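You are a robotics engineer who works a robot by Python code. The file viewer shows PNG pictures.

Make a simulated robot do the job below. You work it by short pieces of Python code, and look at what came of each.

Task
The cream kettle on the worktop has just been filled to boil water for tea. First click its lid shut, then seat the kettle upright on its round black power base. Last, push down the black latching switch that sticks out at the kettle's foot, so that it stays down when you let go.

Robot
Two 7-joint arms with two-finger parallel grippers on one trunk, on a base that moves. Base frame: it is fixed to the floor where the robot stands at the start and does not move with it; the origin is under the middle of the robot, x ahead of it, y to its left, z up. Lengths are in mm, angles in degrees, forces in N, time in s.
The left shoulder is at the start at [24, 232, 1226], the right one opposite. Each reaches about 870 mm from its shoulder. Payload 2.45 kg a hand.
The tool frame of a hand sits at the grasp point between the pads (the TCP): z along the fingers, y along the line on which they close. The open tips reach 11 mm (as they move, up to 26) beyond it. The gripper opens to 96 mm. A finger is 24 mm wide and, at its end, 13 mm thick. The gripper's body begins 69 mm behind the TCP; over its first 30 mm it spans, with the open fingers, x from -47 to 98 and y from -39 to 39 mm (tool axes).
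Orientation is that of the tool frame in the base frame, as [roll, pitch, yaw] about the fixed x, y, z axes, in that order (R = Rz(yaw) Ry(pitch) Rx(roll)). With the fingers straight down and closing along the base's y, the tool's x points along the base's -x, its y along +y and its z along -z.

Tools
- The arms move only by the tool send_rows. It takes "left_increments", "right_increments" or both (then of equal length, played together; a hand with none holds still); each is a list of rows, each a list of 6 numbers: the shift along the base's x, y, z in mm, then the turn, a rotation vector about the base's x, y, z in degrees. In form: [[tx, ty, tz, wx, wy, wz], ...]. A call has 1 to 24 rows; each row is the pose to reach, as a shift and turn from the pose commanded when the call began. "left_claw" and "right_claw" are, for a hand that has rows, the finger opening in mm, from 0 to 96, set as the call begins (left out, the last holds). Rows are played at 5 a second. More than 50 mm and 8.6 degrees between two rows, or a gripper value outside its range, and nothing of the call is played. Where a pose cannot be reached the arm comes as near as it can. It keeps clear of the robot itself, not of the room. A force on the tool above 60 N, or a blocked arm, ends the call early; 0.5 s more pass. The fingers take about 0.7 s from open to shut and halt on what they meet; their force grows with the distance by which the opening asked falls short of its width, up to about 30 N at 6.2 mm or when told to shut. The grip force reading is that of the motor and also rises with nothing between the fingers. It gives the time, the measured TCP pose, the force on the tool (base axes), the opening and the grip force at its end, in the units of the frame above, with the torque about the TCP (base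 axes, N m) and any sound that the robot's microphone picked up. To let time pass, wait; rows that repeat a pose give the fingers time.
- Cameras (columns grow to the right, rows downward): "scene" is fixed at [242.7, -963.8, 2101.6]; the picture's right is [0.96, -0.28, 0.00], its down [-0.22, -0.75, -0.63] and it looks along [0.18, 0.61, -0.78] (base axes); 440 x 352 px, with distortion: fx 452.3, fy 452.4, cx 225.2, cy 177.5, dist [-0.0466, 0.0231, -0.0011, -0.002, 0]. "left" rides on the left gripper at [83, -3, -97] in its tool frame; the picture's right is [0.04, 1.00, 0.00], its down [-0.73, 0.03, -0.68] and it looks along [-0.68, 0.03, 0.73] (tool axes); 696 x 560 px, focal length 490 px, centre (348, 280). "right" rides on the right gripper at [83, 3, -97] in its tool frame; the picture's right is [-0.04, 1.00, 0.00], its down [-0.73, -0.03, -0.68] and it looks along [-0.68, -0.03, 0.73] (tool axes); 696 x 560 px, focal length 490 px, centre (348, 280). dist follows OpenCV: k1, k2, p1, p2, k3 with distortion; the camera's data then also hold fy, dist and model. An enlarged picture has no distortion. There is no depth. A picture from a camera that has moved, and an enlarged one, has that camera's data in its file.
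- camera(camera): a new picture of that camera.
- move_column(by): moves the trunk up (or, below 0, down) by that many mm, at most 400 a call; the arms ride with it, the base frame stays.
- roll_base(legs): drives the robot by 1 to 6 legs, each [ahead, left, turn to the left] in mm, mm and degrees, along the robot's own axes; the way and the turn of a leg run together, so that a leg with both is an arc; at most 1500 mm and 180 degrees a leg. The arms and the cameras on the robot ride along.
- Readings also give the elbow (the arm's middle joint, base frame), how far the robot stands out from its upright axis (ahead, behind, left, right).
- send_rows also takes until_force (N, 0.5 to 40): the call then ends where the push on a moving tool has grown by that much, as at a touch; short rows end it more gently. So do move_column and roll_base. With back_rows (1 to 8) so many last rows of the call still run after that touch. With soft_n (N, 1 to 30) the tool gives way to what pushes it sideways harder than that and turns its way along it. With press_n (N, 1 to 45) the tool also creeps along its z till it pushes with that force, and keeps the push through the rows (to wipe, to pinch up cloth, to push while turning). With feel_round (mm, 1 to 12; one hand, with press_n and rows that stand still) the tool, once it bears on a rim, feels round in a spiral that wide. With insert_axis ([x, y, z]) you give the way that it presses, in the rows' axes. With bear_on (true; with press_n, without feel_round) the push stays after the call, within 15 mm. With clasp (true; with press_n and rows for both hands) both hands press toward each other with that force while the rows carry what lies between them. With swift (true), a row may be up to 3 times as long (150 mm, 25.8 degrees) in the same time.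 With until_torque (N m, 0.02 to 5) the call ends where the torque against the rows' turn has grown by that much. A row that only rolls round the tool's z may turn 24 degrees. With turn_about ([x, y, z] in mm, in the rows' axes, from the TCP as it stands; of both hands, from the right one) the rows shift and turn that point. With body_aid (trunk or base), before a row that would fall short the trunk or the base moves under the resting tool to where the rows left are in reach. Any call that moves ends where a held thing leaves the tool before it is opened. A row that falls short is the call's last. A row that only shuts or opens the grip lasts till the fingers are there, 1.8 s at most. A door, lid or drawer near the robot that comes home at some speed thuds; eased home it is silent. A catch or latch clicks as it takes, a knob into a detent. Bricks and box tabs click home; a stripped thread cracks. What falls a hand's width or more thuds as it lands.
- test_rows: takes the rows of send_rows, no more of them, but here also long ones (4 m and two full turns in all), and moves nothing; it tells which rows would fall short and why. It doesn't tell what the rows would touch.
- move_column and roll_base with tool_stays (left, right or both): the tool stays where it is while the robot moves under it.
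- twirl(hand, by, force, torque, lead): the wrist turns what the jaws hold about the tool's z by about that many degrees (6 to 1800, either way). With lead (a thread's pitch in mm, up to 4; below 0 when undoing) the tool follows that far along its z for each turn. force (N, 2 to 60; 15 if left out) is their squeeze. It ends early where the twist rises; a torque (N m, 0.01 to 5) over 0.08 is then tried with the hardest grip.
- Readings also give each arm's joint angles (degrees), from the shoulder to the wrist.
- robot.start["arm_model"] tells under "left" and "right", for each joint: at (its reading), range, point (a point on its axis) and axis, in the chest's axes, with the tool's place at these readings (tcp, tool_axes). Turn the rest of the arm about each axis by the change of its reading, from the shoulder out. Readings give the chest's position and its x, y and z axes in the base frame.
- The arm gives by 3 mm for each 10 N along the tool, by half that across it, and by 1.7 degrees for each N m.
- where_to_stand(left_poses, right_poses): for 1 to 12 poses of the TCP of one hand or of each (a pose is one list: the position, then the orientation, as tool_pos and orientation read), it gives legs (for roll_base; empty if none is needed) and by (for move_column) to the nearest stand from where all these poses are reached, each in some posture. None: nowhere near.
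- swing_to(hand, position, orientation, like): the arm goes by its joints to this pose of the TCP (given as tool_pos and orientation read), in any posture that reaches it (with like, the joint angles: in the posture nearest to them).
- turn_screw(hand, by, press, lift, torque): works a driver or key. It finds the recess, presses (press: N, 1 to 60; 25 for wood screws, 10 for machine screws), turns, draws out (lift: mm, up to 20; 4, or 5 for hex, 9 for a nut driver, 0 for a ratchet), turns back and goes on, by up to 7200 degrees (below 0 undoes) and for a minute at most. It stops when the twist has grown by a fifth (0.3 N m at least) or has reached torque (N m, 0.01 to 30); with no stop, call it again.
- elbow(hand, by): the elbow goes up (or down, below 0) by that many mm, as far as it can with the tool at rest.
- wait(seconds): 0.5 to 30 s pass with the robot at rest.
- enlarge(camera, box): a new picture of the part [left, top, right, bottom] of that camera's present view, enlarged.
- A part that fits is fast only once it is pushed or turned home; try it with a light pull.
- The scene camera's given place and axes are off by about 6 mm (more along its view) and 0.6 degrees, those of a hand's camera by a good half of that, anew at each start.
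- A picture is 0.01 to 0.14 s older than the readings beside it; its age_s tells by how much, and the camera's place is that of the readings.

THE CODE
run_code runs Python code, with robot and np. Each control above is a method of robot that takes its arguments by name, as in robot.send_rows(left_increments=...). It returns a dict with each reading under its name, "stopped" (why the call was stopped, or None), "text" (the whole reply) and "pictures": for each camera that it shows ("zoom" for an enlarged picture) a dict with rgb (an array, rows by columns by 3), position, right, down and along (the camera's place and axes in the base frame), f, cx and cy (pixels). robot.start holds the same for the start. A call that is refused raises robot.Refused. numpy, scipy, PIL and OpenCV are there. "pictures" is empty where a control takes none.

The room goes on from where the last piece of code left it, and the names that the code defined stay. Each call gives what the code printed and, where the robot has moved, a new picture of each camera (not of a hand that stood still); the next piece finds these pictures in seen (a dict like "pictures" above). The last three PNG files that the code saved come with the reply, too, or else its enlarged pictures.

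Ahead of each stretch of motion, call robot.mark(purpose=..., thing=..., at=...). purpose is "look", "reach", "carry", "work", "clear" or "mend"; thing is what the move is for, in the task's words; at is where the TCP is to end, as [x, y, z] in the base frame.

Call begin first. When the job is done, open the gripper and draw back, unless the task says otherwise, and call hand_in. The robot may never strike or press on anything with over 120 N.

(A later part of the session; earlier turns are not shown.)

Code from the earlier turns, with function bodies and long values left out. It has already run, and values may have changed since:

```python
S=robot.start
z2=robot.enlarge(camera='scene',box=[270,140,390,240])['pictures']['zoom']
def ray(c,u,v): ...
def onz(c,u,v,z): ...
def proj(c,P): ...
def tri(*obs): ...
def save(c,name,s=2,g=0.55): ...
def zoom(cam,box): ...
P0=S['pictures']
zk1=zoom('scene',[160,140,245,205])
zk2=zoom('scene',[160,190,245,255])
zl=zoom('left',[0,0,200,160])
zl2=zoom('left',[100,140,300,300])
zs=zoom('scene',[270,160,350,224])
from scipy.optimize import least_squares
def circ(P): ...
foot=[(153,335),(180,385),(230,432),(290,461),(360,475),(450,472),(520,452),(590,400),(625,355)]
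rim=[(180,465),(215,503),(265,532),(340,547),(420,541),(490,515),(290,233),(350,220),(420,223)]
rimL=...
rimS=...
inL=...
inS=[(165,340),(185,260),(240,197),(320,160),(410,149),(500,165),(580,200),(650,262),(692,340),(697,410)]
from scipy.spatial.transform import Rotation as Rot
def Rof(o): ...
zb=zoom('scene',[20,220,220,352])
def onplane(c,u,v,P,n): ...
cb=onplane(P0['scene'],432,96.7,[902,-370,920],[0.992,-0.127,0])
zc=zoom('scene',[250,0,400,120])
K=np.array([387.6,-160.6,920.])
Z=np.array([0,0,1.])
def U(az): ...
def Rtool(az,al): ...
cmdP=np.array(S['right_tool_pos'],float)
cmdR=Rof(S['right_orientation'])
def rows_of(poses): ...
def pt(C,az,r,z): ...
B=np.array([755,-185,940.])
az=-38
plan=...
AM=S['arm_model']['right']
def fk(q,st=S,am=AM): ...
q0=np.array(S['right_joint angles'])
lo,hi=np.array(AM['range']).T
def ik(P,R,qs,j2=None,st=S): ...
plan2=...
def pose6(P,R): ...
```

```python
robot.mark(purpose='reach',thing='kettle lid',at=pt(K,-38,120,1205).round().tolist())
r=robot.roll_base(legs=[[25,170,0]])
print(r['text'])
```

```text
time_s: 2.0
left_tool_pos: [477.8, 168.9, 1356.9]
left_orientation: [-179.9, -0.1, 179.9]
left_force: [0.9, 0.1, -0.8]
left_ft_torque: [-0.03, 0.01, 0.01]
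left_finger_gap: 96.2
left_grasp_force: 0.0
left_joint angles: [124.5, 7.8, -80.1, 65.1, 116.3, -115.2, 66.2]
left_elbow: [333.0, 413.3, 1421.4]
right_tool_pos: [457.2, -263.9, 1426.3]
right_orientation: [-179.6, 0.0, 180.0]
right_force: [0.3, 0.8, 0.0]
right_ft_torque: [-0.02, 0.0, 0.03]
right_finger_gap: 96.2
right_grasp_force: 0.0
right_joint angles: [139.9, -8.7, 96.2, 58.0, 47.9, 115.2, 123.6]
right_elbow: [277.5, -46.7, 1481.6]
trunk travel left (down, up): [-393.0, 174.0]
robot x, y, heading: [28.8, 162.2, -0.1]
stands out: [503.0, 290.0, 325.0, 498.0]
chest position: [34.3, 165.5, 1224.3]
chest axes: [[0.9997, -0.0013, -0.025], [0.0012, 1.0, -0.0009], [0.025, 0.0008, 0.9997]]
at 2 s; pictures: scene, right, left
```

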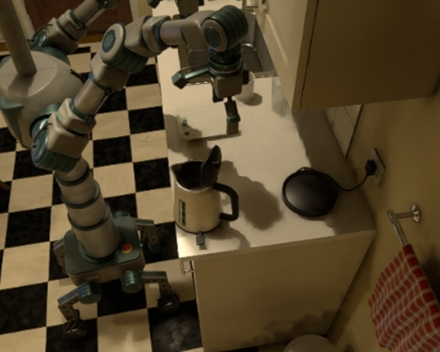

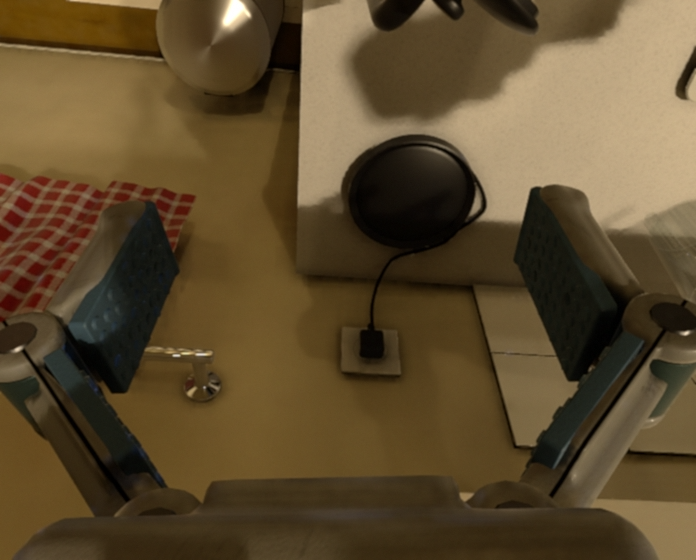

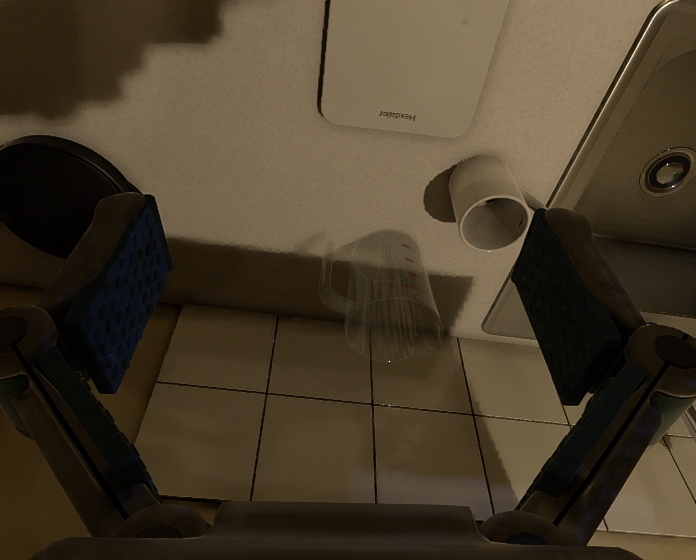

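```python
P1=dict(seen);r1=r
zr1=zoom('right',[325,120,505,265]);save(zr1,'a.png',s=1.5,g=0.4)
zr2=zoom('right',[360,0,550,100]);save(zr2,'b.png',s=1.5,g=0.5)
zl3=zoom('left',[0,120,180,265]);save(zl3,'c.png',s=1.5,g=0.4)
print(zr1['position'],zl3['position'])
```

```text
[ 374.3 -261.6 1523.5] [ 394.9  166.  1454.9]
at 2 s; pictures: a.png, b.png, c.png
```

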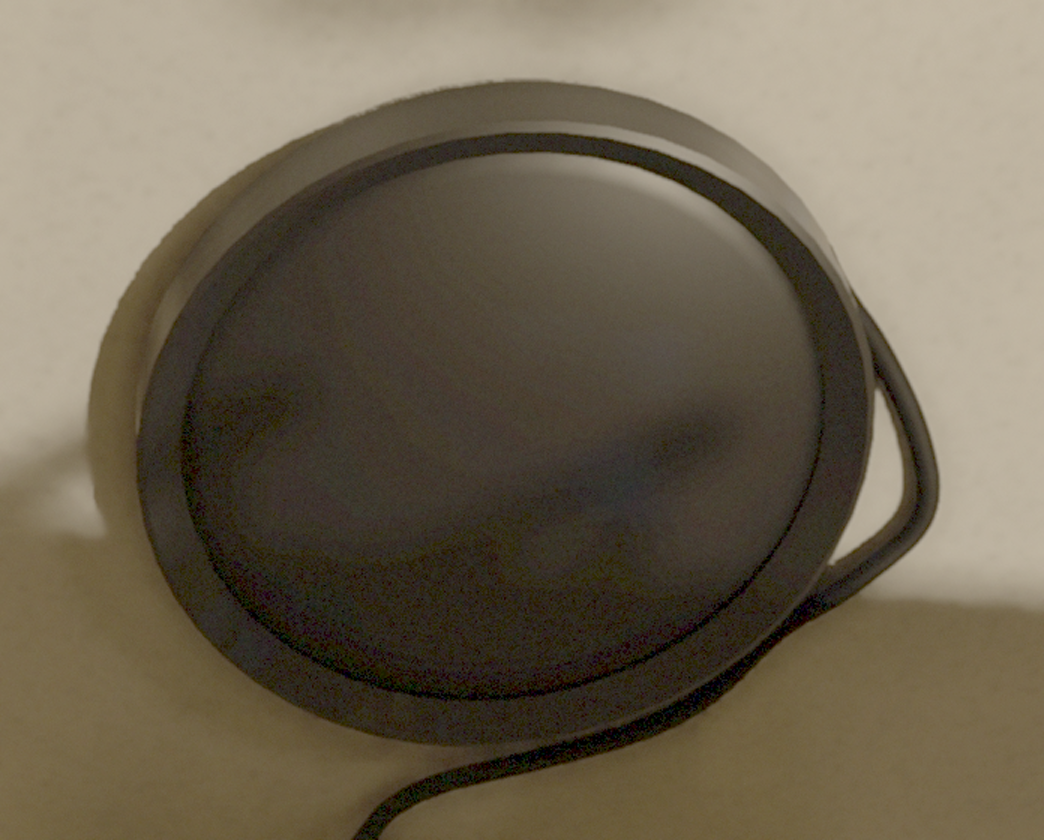

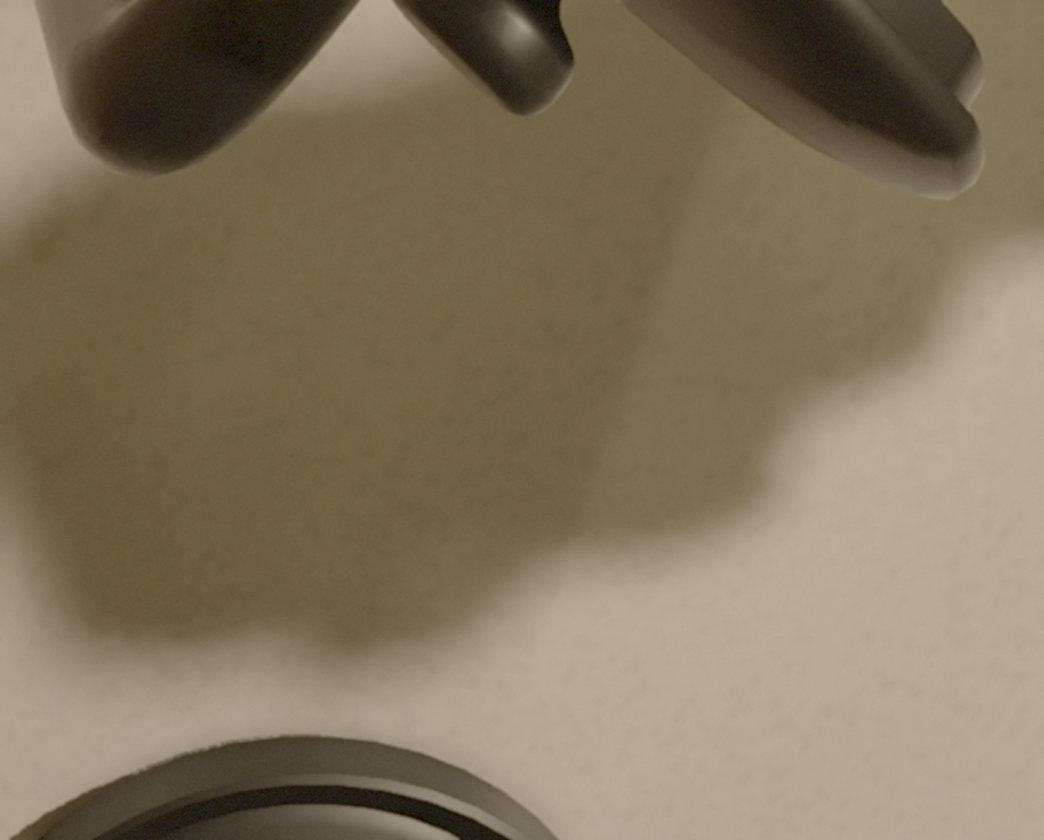

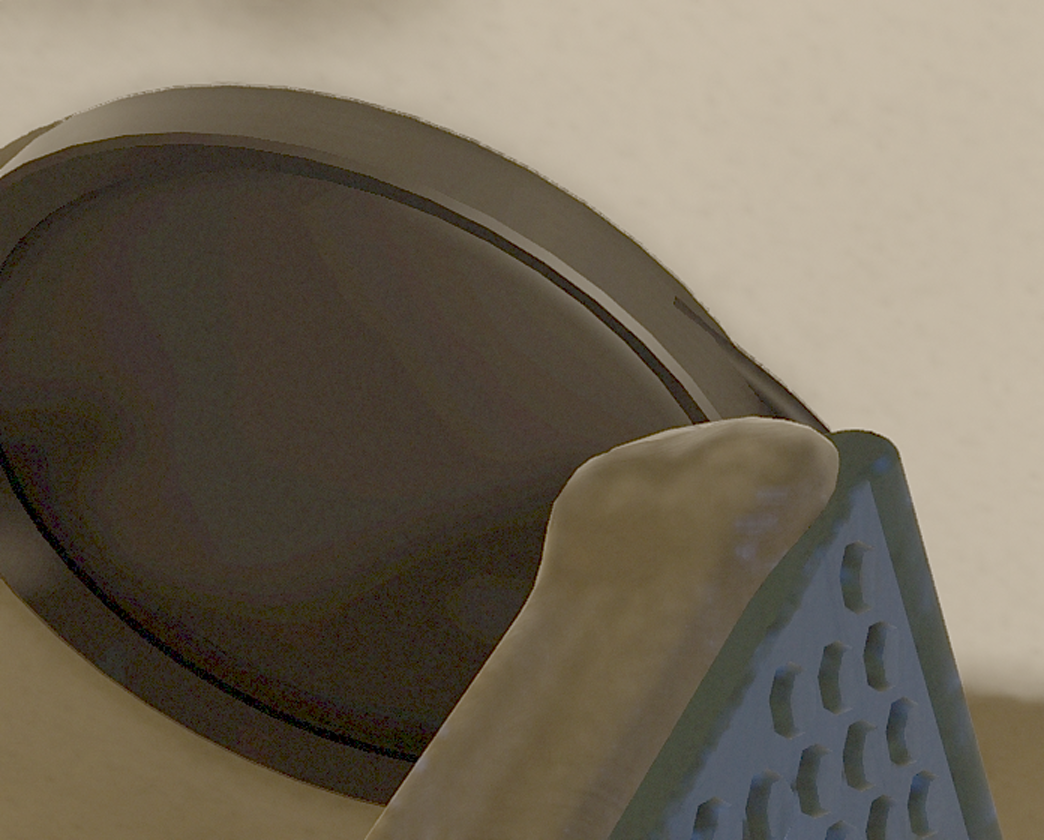

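```python
rimR=[(139,460),(155,370),(205,288),(280,217),(370,167),(460,140),(550,133),(640,146),(720,178),(790,233),(845,310),(869,400),(860,490),(820,575),(750,650),(660,707),(560,738),(460,744),(360,727),(270,688),(200,630),(152,550)]
inR=[(187,450),(205,540),(260,620),(350,677),(450,698),(550,692),(650,660),(740,595),(800,510),(823,410),(803,310),(745,230),(660,175),(560,153),(460,159)]
rimL3=[(0,203),(60,167),(130,148),(200,144),(300,158),(400,189),(500,234),(590,293),(660,360),(705,415)]
for z in (935,940,945,950):
    print(z,circ([onz(zr1,u/1.5,v/1.5,z) for u,v in rimR]),circ([onz(zr1,u/1.5,v/1.5,z) for u,v in inR]),circ([onz(zl3,u/1.5,v/1.5,z) for u,v in rimL3]))
from scipy.spatial.transform import Slerp
cmdP=np.array(r1['right_tool_pos'],float);cmdR=Rof(r1['right_orientation'])
def ease(n):
    s=np.arange(1,n+1)/n
    return 0.6*s+0.4*(3*s**2-2*s**3)
def line(P,R,n,P_0=None,R_0=None,e=True):
    P_0=cmdP if P_0 is None else P_0;R_0=cmdR if R_0 is None else R_0
    sl=Slerp([0,1],Rot.from_matrix([R_0,R]))
    ss=ease(n) if e else np.arange(1,n+1)/n
    return [(P_0+(np.array(P)-P_0)*s,sl(min(s,1)).as_matrix()) for s in ss]
def show(r):
    print('\n'.join(l for l in r['text'].split('\n') if not l.startswith(('left_','chest axes','stands','trunk','robot x'))))
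def go(poses,**kw):
    global cmdP,cmdR,last
    r=robot.send_rows(right_increments=rows_of(poses),**kw);last=r
    if r['stopped'] is None:
        cmdP=np.array(poses[-1][0],float);cmdR=poses[-1][1]
    else:
        cmdP=np.array(r['right_tool_pos'],float);cmdR=Rof(r['right_orientation'])
    show(r);return r
ps=line(pt(K,-38,128,1262),Rtool(-58,0),18)
print(robot.test_rows(right_increments=rows_of(ps))['text'])
```

```text
935 (array([ 769.3, -188.5,   88.8]), np.float64(1.2)) (array([ 763.8, -188.6,   78. ]), np.float64(0.8)) (array([ 764.2, -183.2,   86. ]), np.float64(0.6))
940 (array([ 766. , -189.1,   88. ]), np.float64(1.2)) (array([ 760.5, -189.2,   77.3]), np.float64(0.8)) (array([ 760.7, -179.8,   85.1]), np.float64(0.6))
945 (array([ 762.6, -189.8,   87.3]), np.float64(1.2)) (array([ 757.2, -189.9,   76.6]), np.float64(0.8)) (array([ 757.1, -176.5,   84.3]), np.float64(0.6))
950 (array([ 759.3, -190.4,   86.5]), np.float64(1.2)) (array([ 753.9, -190.5,   76. ]), np.float64(0.8)) (array([ 753.6, -173.1,   83.5]), np.float64(0.5))
every row is in reach
at 2 s; pictures: scene
```

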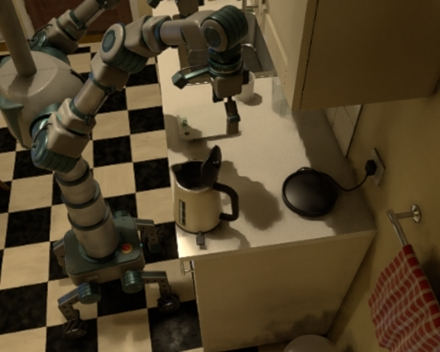

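```python
robot.mark(purpose='reach',thing='kettle lid',at=pt(K,-38,110,1200).round().tolist())
r2=go(ps)
```

```text
time_s: 6.8
right_tool_pos: [486.5, -242.5, 1264.6]
right_orientation: [179.6, 0.0, -57.9]
right_force: [0.3, 0.1, 0.7]
right_ft_torque: [0.01, 0.0, 0.01]
right_finger_gap: 96.2
right_grasp_force: 0.0
right_joint angles: [148.0, -11.9, 131.0, 85.2, 31.9, 80.7, 11.2]
right_elbow: [251.4, -18.3, 1499.8]
right joints allow a turn about the tool's z of: [180.0, -190.0]
chest position: [34.6, 163.0, 1224.8]
at 7 s; pictures: scene, right, left
```

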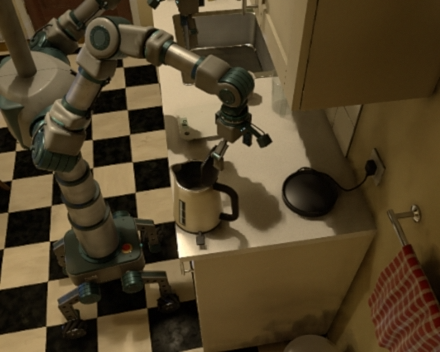

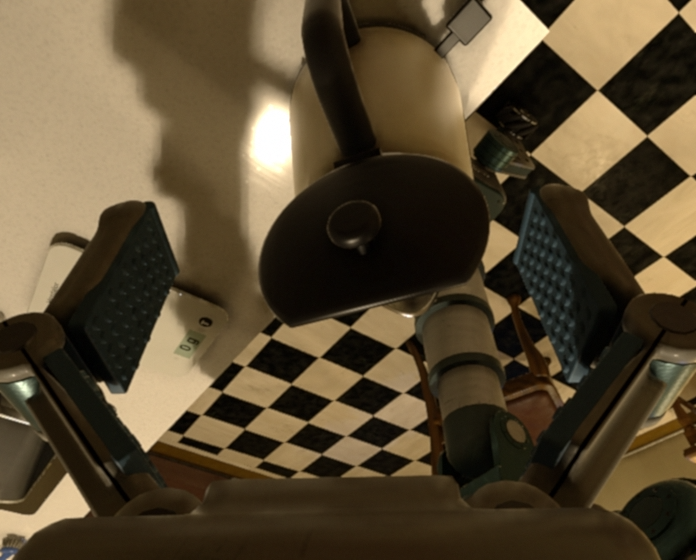

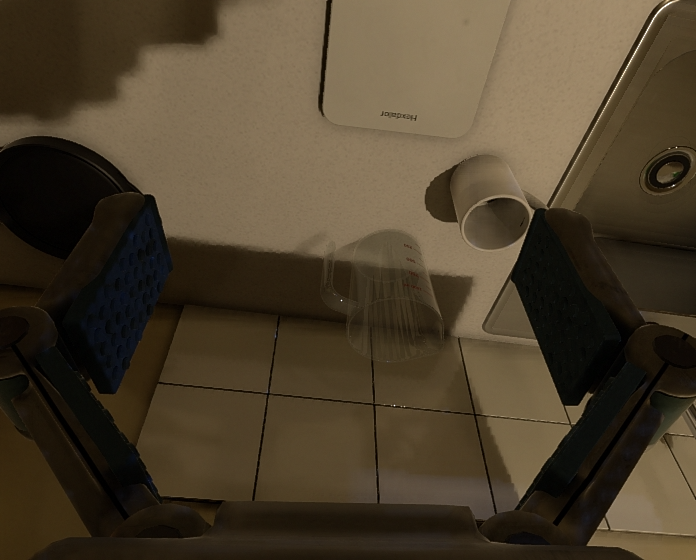

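```python
P2=dict(seen)
za=zoom('right',[245,135,505,340]);save(za,'a.png',s=1.5,g=0.45)
zb2=zoom('right',[280,0,560,200]);save(zb2,'b.png',s=1.5,g=0.5)
zs2=zoom('scene',[185,110,275,185]);save(zs2,'c.png',s=2,g=0.5)
```

```text
at 7 s; pictures: a.png, b.png, c.png
```

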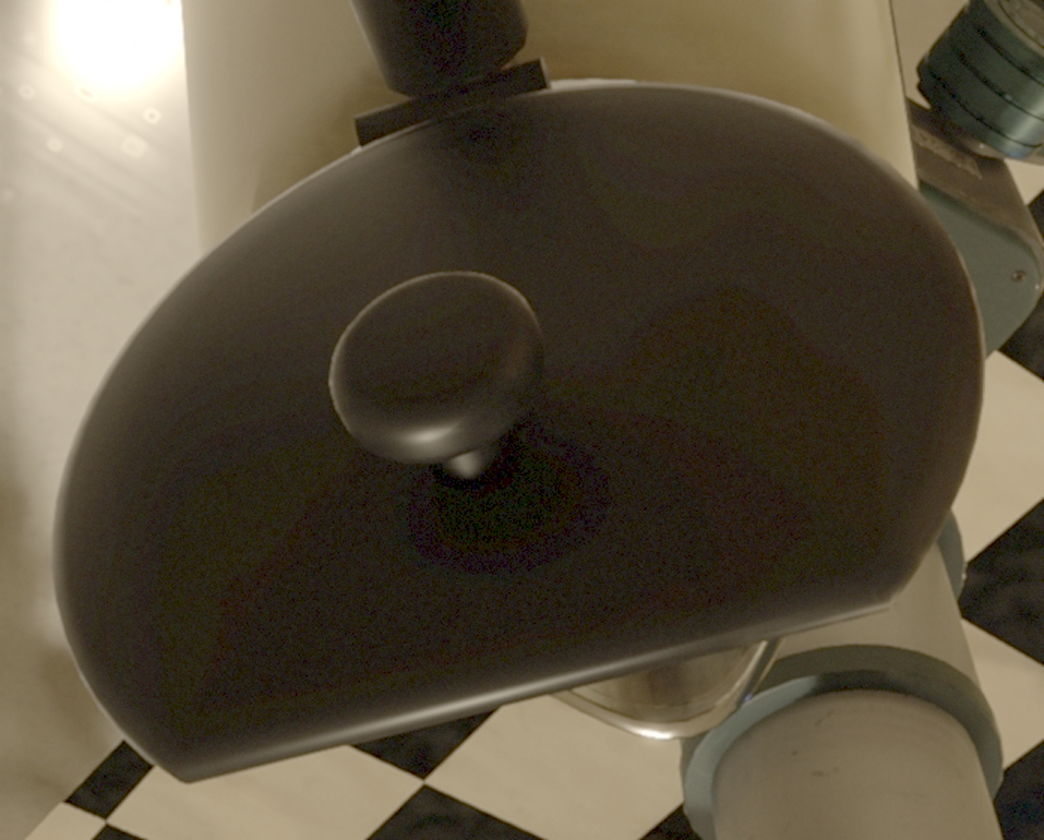

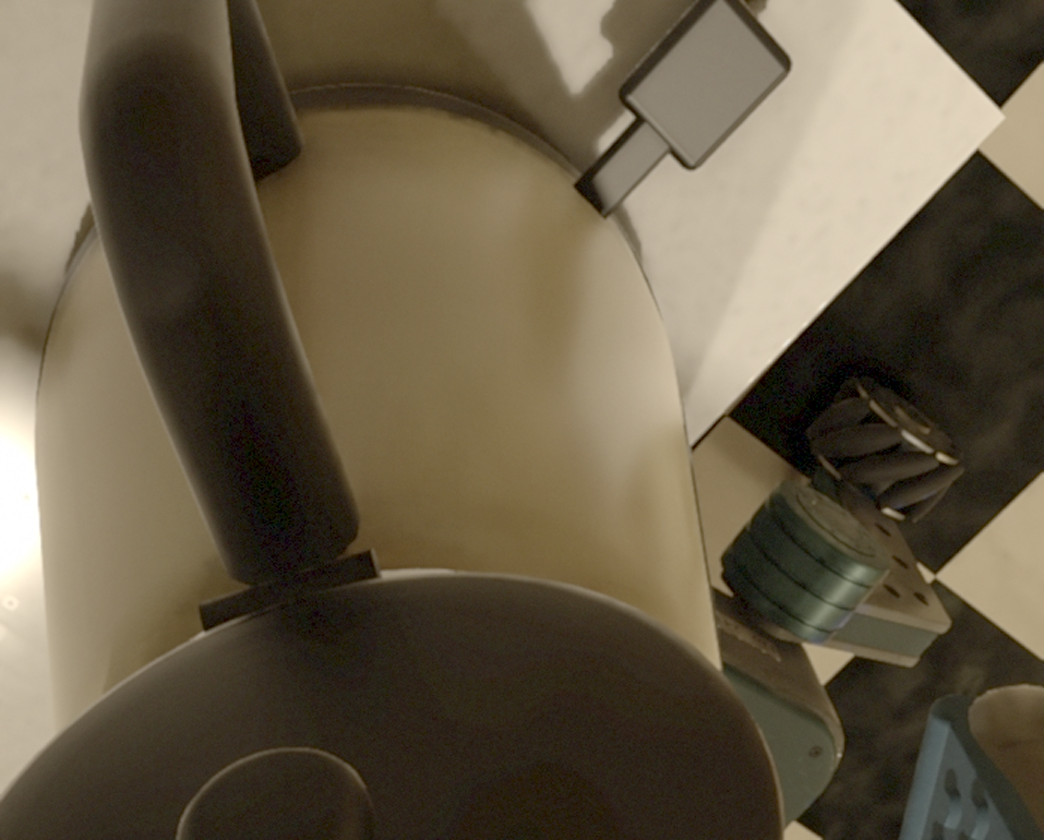

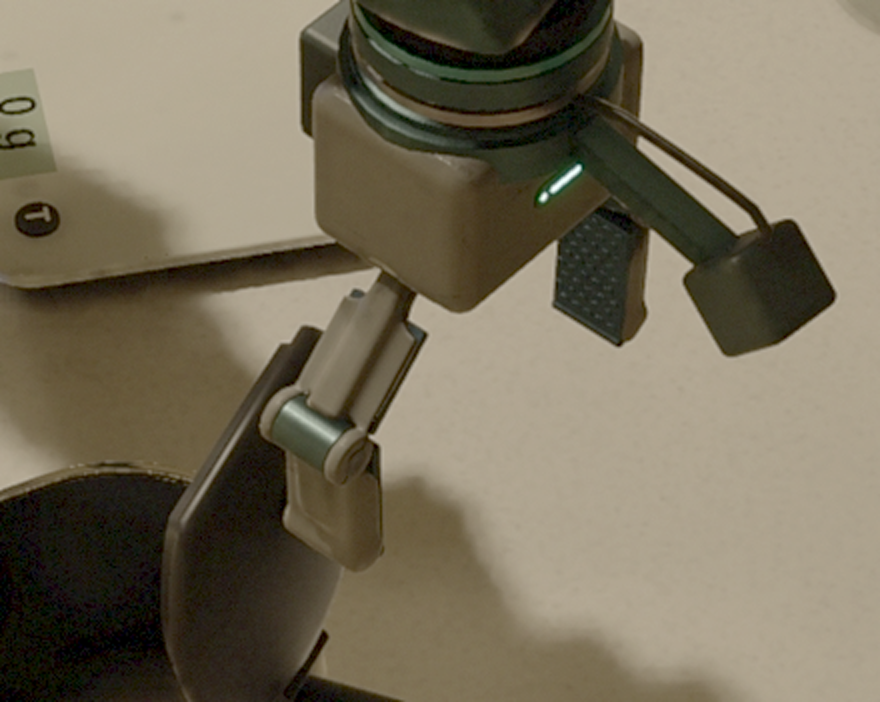

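```python
def adj(c,e):
    A=np.stack([c['right'],c['down'],c['along']],1)
    A2=A@Rot.from_rotvec(e[3:],degrees=True).as_matrix()
    d={k:v for k,v in c.items()}
    d['position']=c['position']+A@e[:3];d['right'],d['down'],d['along']=A2.T
    return d
h=1/1.5
OBS={'bc':[('s',z2,385,313,1.5),('r',P0['right'],397.5,280,1.5),('r',P1['right'],299,273,1.5)],
'fc':[('s',zb,351,130,1),('r',zb2,1005*h,118*h,1.5)],
'l1':[('s',zk1,287.5,33,2),('r',za,188*h,778*h,4),('l',zl,125*h,388*h,6)],
'l2':[('s',zk1,215.5,143.5,2),('r',za,890*h,603*h,4)],
'knob':[('s',zk1,303,134,1.5),('r',za,437*h,367*h,3)],
'h1':[('s',zk1,299.5,202,2),('r',za,357*h,122*h,4)],
'h2':[('s',zk1,278,240,3),('r',za,543*h,62*h,4)],
's1':[('s',zk2,187.5,246.5,1.5),('r',zb2,692*h,168*h,2)],
's2':[('s',zk2,230,244.5,1.5),('r',zb2,620*h,96*h,2)],
's3':[('s',zk2,190,289,1.5),('r',zb2,791*h,65*h,2)],
'sp':[('s',zk1,54,156,5),('r',za,665*h,733*h,8)],
}
def T_(r,p): return np.array(r['right_tool_pos'])+Rof(r['right_orientation'])@np.array(p,float)
CIR={'base':[('s',zs,np.array(rimS)/2),('l',zl2,np.array(rimL)*h),('l',zl3,np.array(rimL3)*h),('r',zr1,np.array(rimR)*h)],
'in':[('s',zs,np.array(inS)/2),('l',zl2,np.array(inL)*h),('r',zr1,np.array(inR)*h)],
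'foot':[('s',zk2,np.array(foot)/2),('r',zb2,np.array([(300,89),(360,84),(430,90),(500,114),(560,152)])*h)],
'rim':[('s',zk1,np.array(rim)/2)]}
def bundle():
    names=list(OBS)
    x0=np.concatenate([np.zeros(18),[762,-187,942,88,934,78,387,-160,920,78,1112,58],[12,11]]+[tri(*[(c,u,v) for _,c,u,v,_ in OBS[n]])[0] for n in names])
    def f(x):
        E={'s':x[:6],'r':x[6:12],'l':x[12:18]};res=[]
        res+=list(x[:6]/[3.5,3.5,6,.35,.35,.35])+list(x[6:12]/[2,2,3,.22,.22,.22])+list(x[12:18]/[2,2,3,.22,.22,.22])
        g=x[18:30];X=x[32:].reshape(-1,3)
        for n,P in zip(names,X):
            for k,c,u,v,s in OBS[n]:
                res+=list((proj(adj(c,E[k]),P)[0]-[u,v])/s)
            if n in('bc','fc'):res.append(P[2]-g[8])
        G={'base':(g[0],g[1],g[2],g[3]),'in':(g[0],g[1],g[4],g[5]),'foot':(g[6],g[7],g[8],g[9]),'rim':(g[6],g[7],g[10],g[11])}
        for n,L in CIR.items():
            for k,c,uv in L:
                cc=adj(c,E[k])
                res+=[(np.linalg.norm(onz(cc,u,v,G[n][2])[:2]-G[n][:2])-G[n][3])/1.5 for u,v in uv]
        w,t=x[30:32];res+=[(w-11.5)/1.5,(t-11)/1.]
        for k,c,p,uv,s in [('s',zs2,(w,-48,t),(310,173),2),('s',zs2,(-w,-48,t),(277,152),2),('r',P2['right'],(-w,-48,t),(179,268),4),('r',P2['right'],(-w,48,t),(513,260),4),('r',P2['right'],(w,-48,t),(153,201),4),('r',P2['right'],(w,48,t),(533,187),4)]:
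            res+=list((proj(adj(c,E[k]),T_(r2,p))[0]-uv)/s)
        return np.array(res)
    s=least_squares(f,x0);x=s.x
    print('cost',s.cost,len(s.fun),'last',s.fun[-12:]);print(np.round(x[:18].reshape(3,6),2).tolist());print(x[18:32])
    print('sd',np.sqrt(np.diag(np.linalg.inv(s.jac.T@s.jac)))[18:32])
    return {'s':x[:6],'r':x[6:12],'l':x[12:18]},x[18:30],dict(zip(names,x[32:].reshape(-1,3)))
E,g,X=bundle()
K=np.array([g[6],g[7],g[8]])
for n,P in X.items():
    d=P-K;print(n,P,'r %.1f az %.1f'%(np.hypot(*d[:2]),np.degrees(np.arctan2(d[1],d[0]))))
d=X['l1']-X['l2'];print('edge az',np.degrees(np.arctan2(d[1],d[0]))-90)
```

```text
cost 22.295167025478055 203 last [-0.   0.6 -0.2  0.7  0.2  0.5  0.1  0.1  0.4 -0.  -0.4  0.5]
[[2.93, -0.1, 1.44, 0.03, 0.45, 0.33], [2.13, 0.22, 2.39, 0.11, -0.06, -0.12], [-0.15, -0.75, 1.91, -0.06, -0.05, -0.09]]
[ 770.6 -186.9  931.4   89.1  922.9   79.3  403.4 -151.3  901.6   78.6 1097.6   58.9   11.8   10.5]
sd [1.3 1.2 2.5 0.4 2.6 0.4 1.1 2.3 3.3 1.6 3.3 0.6 0.5 0.9]
bc [ 927.3 -368.3  901.4] r 567.1 az -22.5
fc [ 307.3 -288.3  901.3] r 167.4 az -125.0
l1 [ 464.5 -156.6 1211.6] r 61.4 az -5.0
l2 [ 409.  -213.7 1206. ] r 62.6 az -84.8
knob [ 458.2 -201.9 1183.1] r 74.7 az -42.7
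h1 [ 460.7 -185.3 1106. ] r 66.7 az -30.7
h2 [ 442.3 -206.4 1105.2] r 67.5 az -54.8
s1 [ 373.1 -247.2  929. ] r 100.6 az -107.5
s2 [ 396.5 -251.3  928.2] r 100.3 az -94.0
s3 [ 367.5 -274.2  927.4] r 128.0 az -106.3
sp [ 340.3  -94.4 1091.3] r 84.9 az 138.0
edge az -44.22551112679849
at 7 s; pictures: none, as the robot has not moved
```

```python
AZ=-42.7
def lidpose(th,al,along,gap=0):
    t=np.radians(th);u=U(AZ);R=Rtool(AZ,al)
    d=-np.cos(t)*u+np.sin(t)*Z;n=np.sin(t)*u+np.cos(t)*Z
    tip=pt(K,AZ,63,1103)+along*d+(31.5+gap+11*abs(R[:,0]@n))*n
    return tip-26*R[:,2],R
p0,R0=lidpose(80,0,75,10)
c1=p0+14*U(AZ)+4*Z
ps=[]
for s,(_,R) in zip(np.arange(1,7)/6,line(p0,R0,6,e=False)):
    ps.append(((1-s)**2*cmdP+2*s*(1-s)*c1+s*s*p0,R))
ps.append(lidpose(80,0,75,3))
for th in np.linspace(77,9,14):
    s=min(1,(80-th)/55);ps.append(lidpose(th,12*s,75+7*s))
press=[lidpose(th,12,82) for th in np.linspace(7.5,-6,11)]
for p,R in ps+press: print(round((p-K)@U(AZ),1),round(p[2],1),end=' | ')
print(robot.test_rows(right_increments=rows_of(ps+press[-1:]))['text'])
```

```text
119.8 1247.8 | 117.0 1236.0 | 113.7 1226.5 | 110.0 1219.3 | 106.0 1214.4 | 101.5 1211.9 | 94.6 1210.7 | 87.4 1211.9 | 79.8 1214.3 | 71.7 1215.8 | 63.4 1216.4 | 55.0 1216.0 | 46.6 1214.6 | 38.2 1212.3 | 30.1 1209.0 | 22.3 1204.7 | 14.9 1199.5 | 8.1 1193.5 | 2.1 1186.8 | -3.2 1179.5 | -7.6 1172.9 | -8.7 1171.2 | -9.6 1169.7 | -10.6 1168.1 | -11.5 1166.4 | -12.3 1164.8 | -13.1 1163.1 | -13.9 1161.5 | -14.7 1159.8 | -15.4 1158.1 | -16.1 1156.3 | -16.8 1154.6 | every row is in reach
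at 7 s; pictures: scene
```

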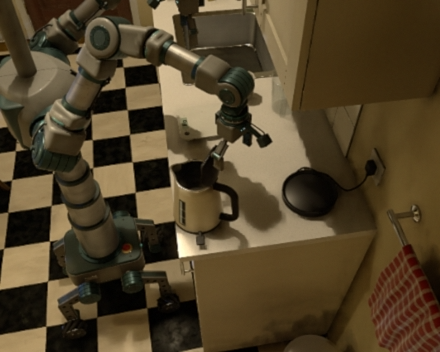

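```python
robot.mark(purpose='reach',thing='kettle lid',at=ps[5][0].round().tolist())
r=go(ps[:6],right_claw=0)
if r['stopped'] is None:
    robot.mark(purpose='work',thing='kettle lid',at=press[-4][0].round().tolist())
    r=go(ps[6:],until_force=2.8)
zz=zoom('scene',[160,120,260,250]);save(zz,'a.png')
```

```text
time_s: 8.4
right_tool_pos: [476.7, -224.2, 1212.9]
right_orientation: [179.7, 0.3, -42.8]
right_force: [0.1, 0.3, -0.3]
right_ft_torque: [-0.01, 0.03, 0.0]
right_finger_gap: 0.1
right_grasp_force: 19.8
right_joint angles: [149.0, -13.4, 136.4, 94.9, 32.3, 71.4, -3.8]
right_elbow: [249.5, -7.0, 1503.0]
right joints allow a turn about the tool's z of: [80.0, -170.0]
chest position: [34.6, 163.0, 1224.8]
time_s: 14.3
right_tool_pos: [394.1, -148.4, 1175.1]
right_orientation: [179.6, 11.9, -42.8]
right_force: [-0.4, -0.1, -0.2]
right_ft_torque: [0.0, 0.0, 0.01]
right_finger_gap: 0.1
right_grasp_force: 20.5
right_joint angles: [154.8, -19.6, 142.7, 112.8, 34.0, 72.6, -5.3]
right_elbow: [218.8, 28.4, 1510.6]
right joints allow a turn about the tool's z of: [180.0, -170.0]
chest position: [34.1, 164.4, 1225.5]
heard: click
at 14 s; pictures: scene, right, a.png
```

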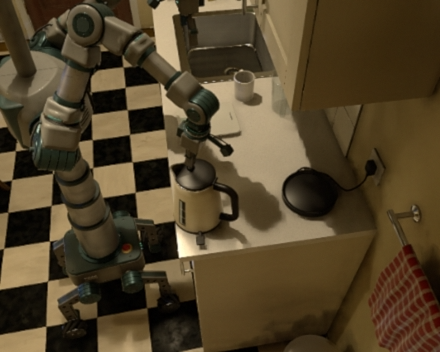

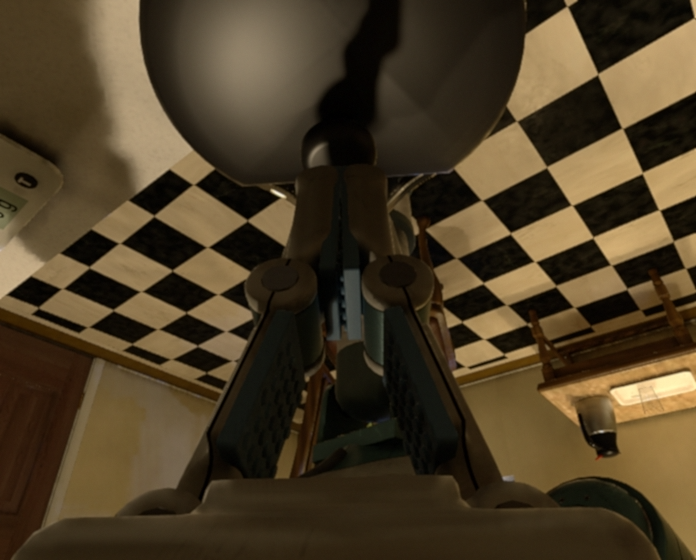

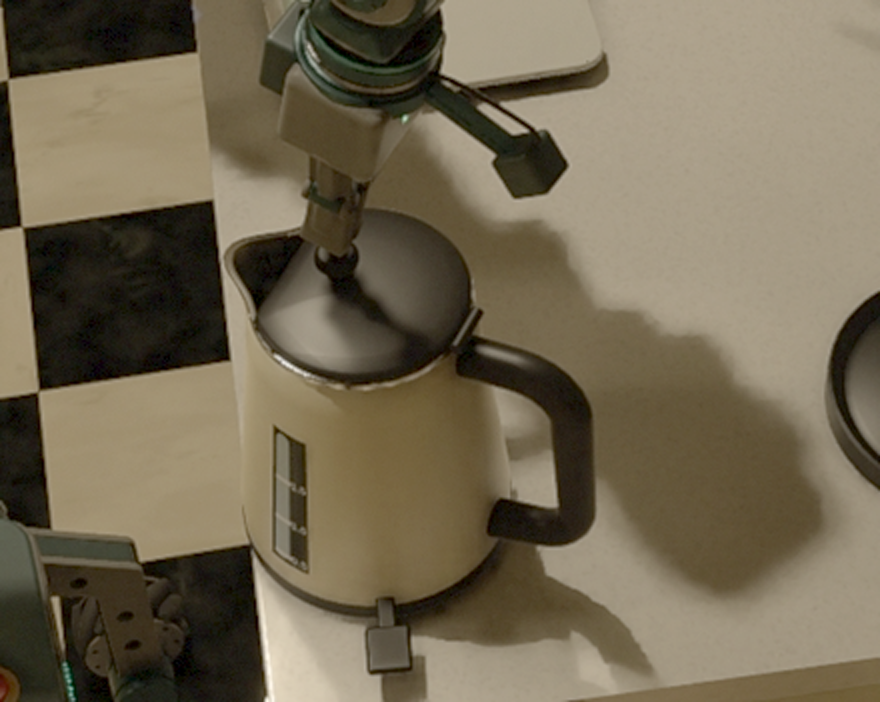

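```python
r3=r;P3=dict(seen)
zk3=zoom('scene',[160,140,245,205]);save(zk3,'a.png')
zr3=zoom('right',[190,70,520,260]);save(zr3,'b.png',s=1.5,g=0.5)
```

```text
at 14 s; pictures: a.png, b.png
```

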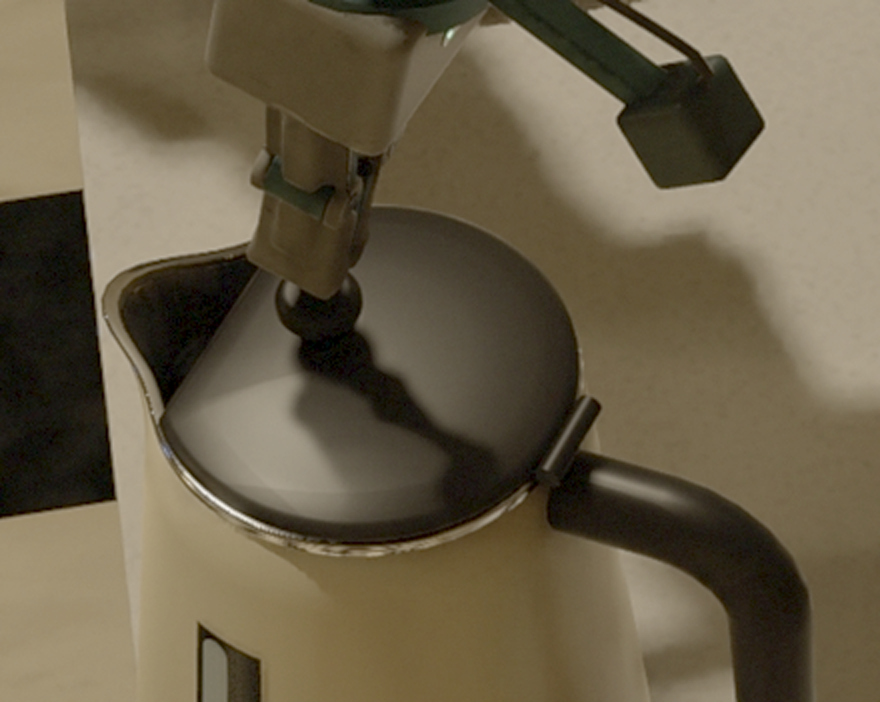

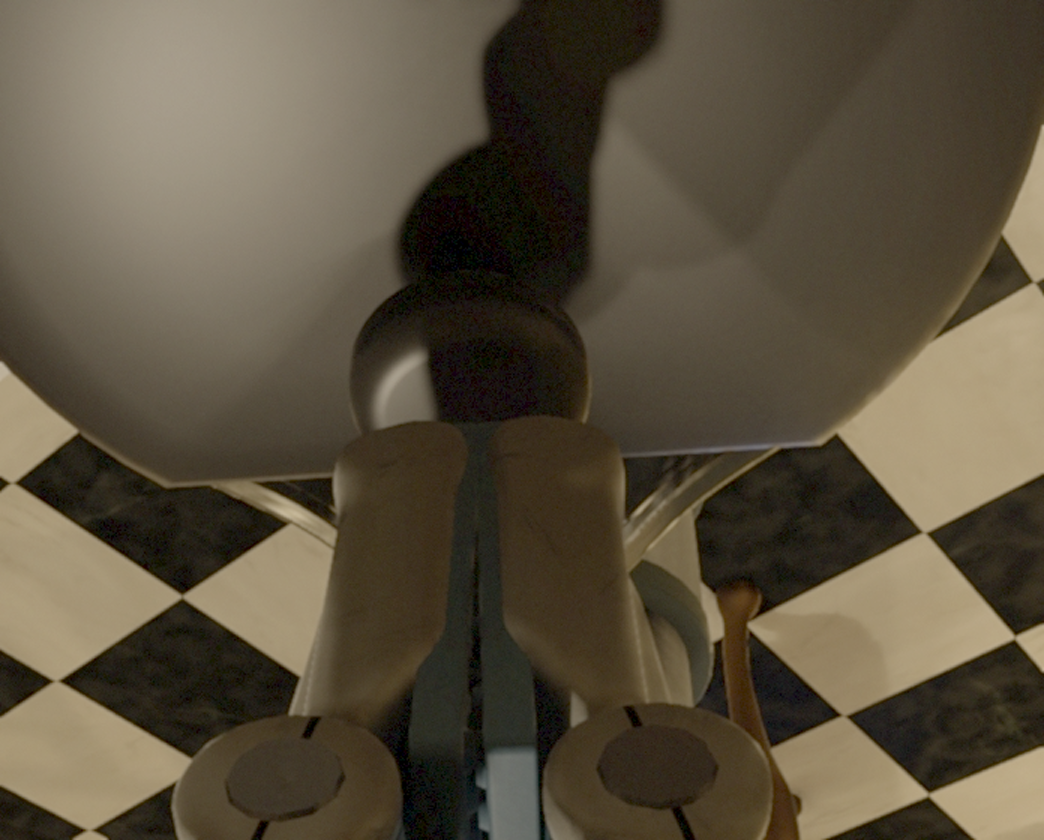

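```python
OBS['l2c']=[('s',zk3,162/2,425/2,2),('r',zr3,820*h,445*h,4)]
OBS['knobc']=[('s',zk3,319/2,305/2,1.5),('r',zr3,471*h,385*h,8)]
E,g,X=bundle()
K=np.array([g[6],g[7],g[8]])
for n,P in X.items():
    d=P-K;print(n,P,'r %.1f az %.1f'%(np.hypot(*d[:2]),np.degrees(np.arctan2(d[1],d[0]))))
def rz(c,k,a,b,az=AZ):
    u=U(az);n=np.array([-u[1],u[0],0]);P=onplane(adj(c,E[k]),a,b,K,n);return (round((P-K)@u,1),round(P[2],1))
print('handle',np.array([rz(zk1,'s',a/2,b/2) for a,b in [(565,487),(640,508),(705,533),(760,590),(772,650)]]+[rz(zk2,'s',a/2,b/2) for a,b in [(778,200),(780,280),(740,300),(625,280)]]).tolist())
# lid edge circle height, front vs back
cc=adj(zk3,E['s'])
for uv in [(175,450),(215,495),(270,525),(340,537),(420,530),(490,503),(400,207),(470,225),(540,275)]:
    print(uv,[round(np.linalg.norm(onz(cc,uv[0]/2,uv[1]/2,z)[:2]-K[:2]),1) for z in (1100,1103,1106)])
```

```text
cost 23.167541200899255 211 last [-0.   0.7 -0.2  0.8  0.2  0.5  0.   0.2  0.4  0.1 -0.5  0.5]
[[2.69, 0.19, 0.7, 0.06, 0.46, 0.35], [2.2, 0.2, 2.14, 0.08, -0.07, -0.11], [-0.15, -0.65, 1.74, -0.08, -0.05, -0.09]]
[ 770.7 -186.9  931.7   89.1  923.3   79.4  403.4 -151.2  902.    78.6 1098.    59.    11.9   10.4]
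sd [1.3 1.2 2.5 0.4 2.6 0.4 1.1 2.3 3.3 1.6 3.2 0.6 0.5 0.9]
bc [ 927.4 -368.5  901.8] r 567.2 az -22.5
fc [ 307.3 -288.3  901.7] r 167.4 az -125.0
l1 [ 464.6 -156.6 1211.9] r 61.4 az -5.0
l2 [ 409.  -213.7 1206.2] r 62.8 az -84.9
knob [ 458.3 -202.  1183.4] r 74.8 az -42.8
h1 [ 460.7 -185.4 1106.5] r 66.8 az -30.8
h2 [ 442.4 -206.5 1105.6] r 67.6 az -54.8
s1 [ 373.1 -247.2  929.4] r 100.6 az -107.5
s2 [ 396.4 -251.3  928.6] r 100.3 az -94.0
s3 [ 367.4 -274.1  927.8] r 128.1 az -106.3
sp [ 340.3  -94.4 1091.7] r 84.9 az 138.0
l2c [ 343.8 -158.1 1108.5] r 59.9 az -173.4
knobc [ 392.3 -147.3 1129.1] r 11.8 az 160.3
handle [[61.1, 1083.7], [84.2, 1087.4], [104.0, 1087.4], [120.9, 1071.4], [125.1, 1046.0], [127.6, 1015.0], [129.0, 975.8], [116.5, 957.3], [78.6, 943.3]]
(175, 450) [np.float64(58.0), np.float64(58.8), np.float64(59.7)]
(215, 495) [np.float64(58.0), np.float64(59.5), np.float64(61.0)]
(270, 525) [np.float64(57.9), np.float64(59.9), np.float64(61.9)]
(340, 537) [np.float64(56.9), np.float64(59.2), np.float64(61.5)]
(420, 530) [np.float64(56.8), np.float64(59.0), np.float64(61.3)]
(490, 503) [np.float64(57.1), np.float64(59.1), np.float64(61.1)]
(400, 207) [np.float64(62.3), np.float64(59.7), np.float64(57.1)]
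(470, 225) [np.float64(61.4), np.float64(59.1), np.float64(56.8)]
(540, 275) [np.float64(59.6), np.float64(58.2), np.float64(56.8)]
at 14 s; pictures: none, as the robot has not moved
```

```python
tgt=np.array([X['knobc'][0],X['knobc'][1]+1.5,1155.])-2*U(AZ)
robot.mark(purpose='work',thing='kettle lid',at=tgt.round().tolist())
r=go(line(tgt,cmdR,9,e=False),until_force=6)
zk4=zoom('scene',[160,140,245,205]);save(zk4,'a.png')
```

```text
time_s: 16.4
right_tool_pos: [392.4, -147.4, 1163.4]
right_orientation: [179.6, 11.8, -42.8]
right_force: [1.8, 0.6, 1.6]
right_ft_torque: [0.01, -0.07, 0.0]
right_finger_gap: 0.1
right_grasp_force: 20.3
right_joint angles: [154.2, -19.6, 143.1, 114.1, 34.9, 70.8, -6.1]
right_elbow: [220.8, 31.1, 1506.8]
right joints allow a turn about the tool's z of: [180.0, -170.0]
chest position: [34.1, 164.7, 1225.5]
stopped in row 8 (right hand): the force on the tool changed by as much as was asked; the commanded pose now lies on the row's line, as far along as the tool got
at 16 s; pictures: scene, right, a.png
```

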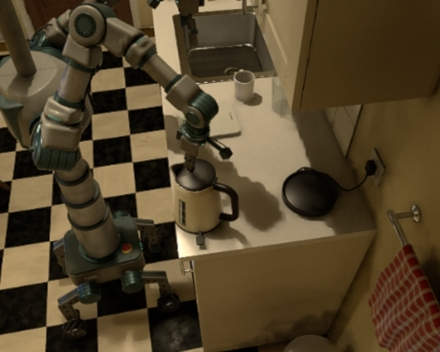

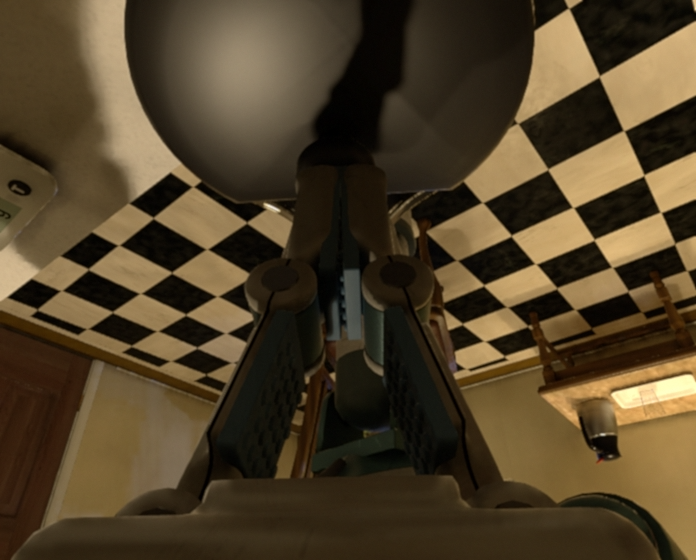

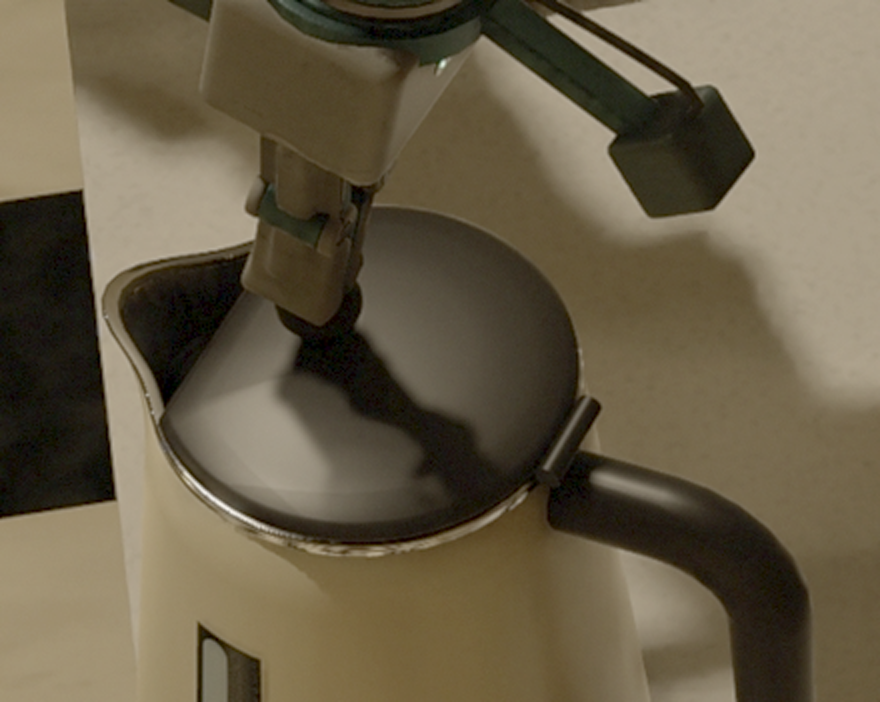

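```python
def bez(ctrl,R,n,e=True):
    C=[cmdP]+[np.array(c,float) for c in ctrl]
    ss=ease(n) if e else np.arange(1,n+1)/n
    sl=Slerp([0,1],Rot.from_matrix([cmdR,R]));out=[]
    for s in ss:
        Q=np.array(C)
        while len(Q)>1:Q=(1-s)*Q[:-1]+s*Q[1:]
        out.append((Q[0],sl(min(s,1)).as_matrix()))
    return out
Rg=Rtool(AZ,30);G=pt(K,AZ,87,1078);pre=G-62*Rg[:,2]
robot.mark(purpose='reach',thing='kettle handle',at=G.round().tolist())
r4=go(bez([pt(K,AZ,0,1195),pt(K,AZ,125,1175),pre],Rg,11),right_claw=50)
P4=r4['pictures']
zr4=zoom('right',[180,0,520,275]);save(zr4,'a.png',s=1.5,g=0.5)
zs4=zoom('scene',[175,150,275,230]);save(zs4,'b.png')
```

```text
time_s: 19.2
right_tool_pos: [488.7, -232.2, 1131.0]
right_orientation: [-179.6, 30.3, -42.3]
right_force: [0.2, 0.9, 0.5]
right_ft_torque: [0.03, 0.02, 0.01]
right_finger_gap: 49.8
right_grasp_force: 0.0
right_joint angles: [126.0, -0.6, 132.7, 72.7, 37.9, 99.0, -5.9]
right_elbow: [342.2, -87.0, 1407.7]
right joints allow a turn about the tool's z of: [190.0, -170.0]
chest position: [34.9, 163.8, 1227.9]
at 19 s; pictures: scene, right, a.png, b.png
```

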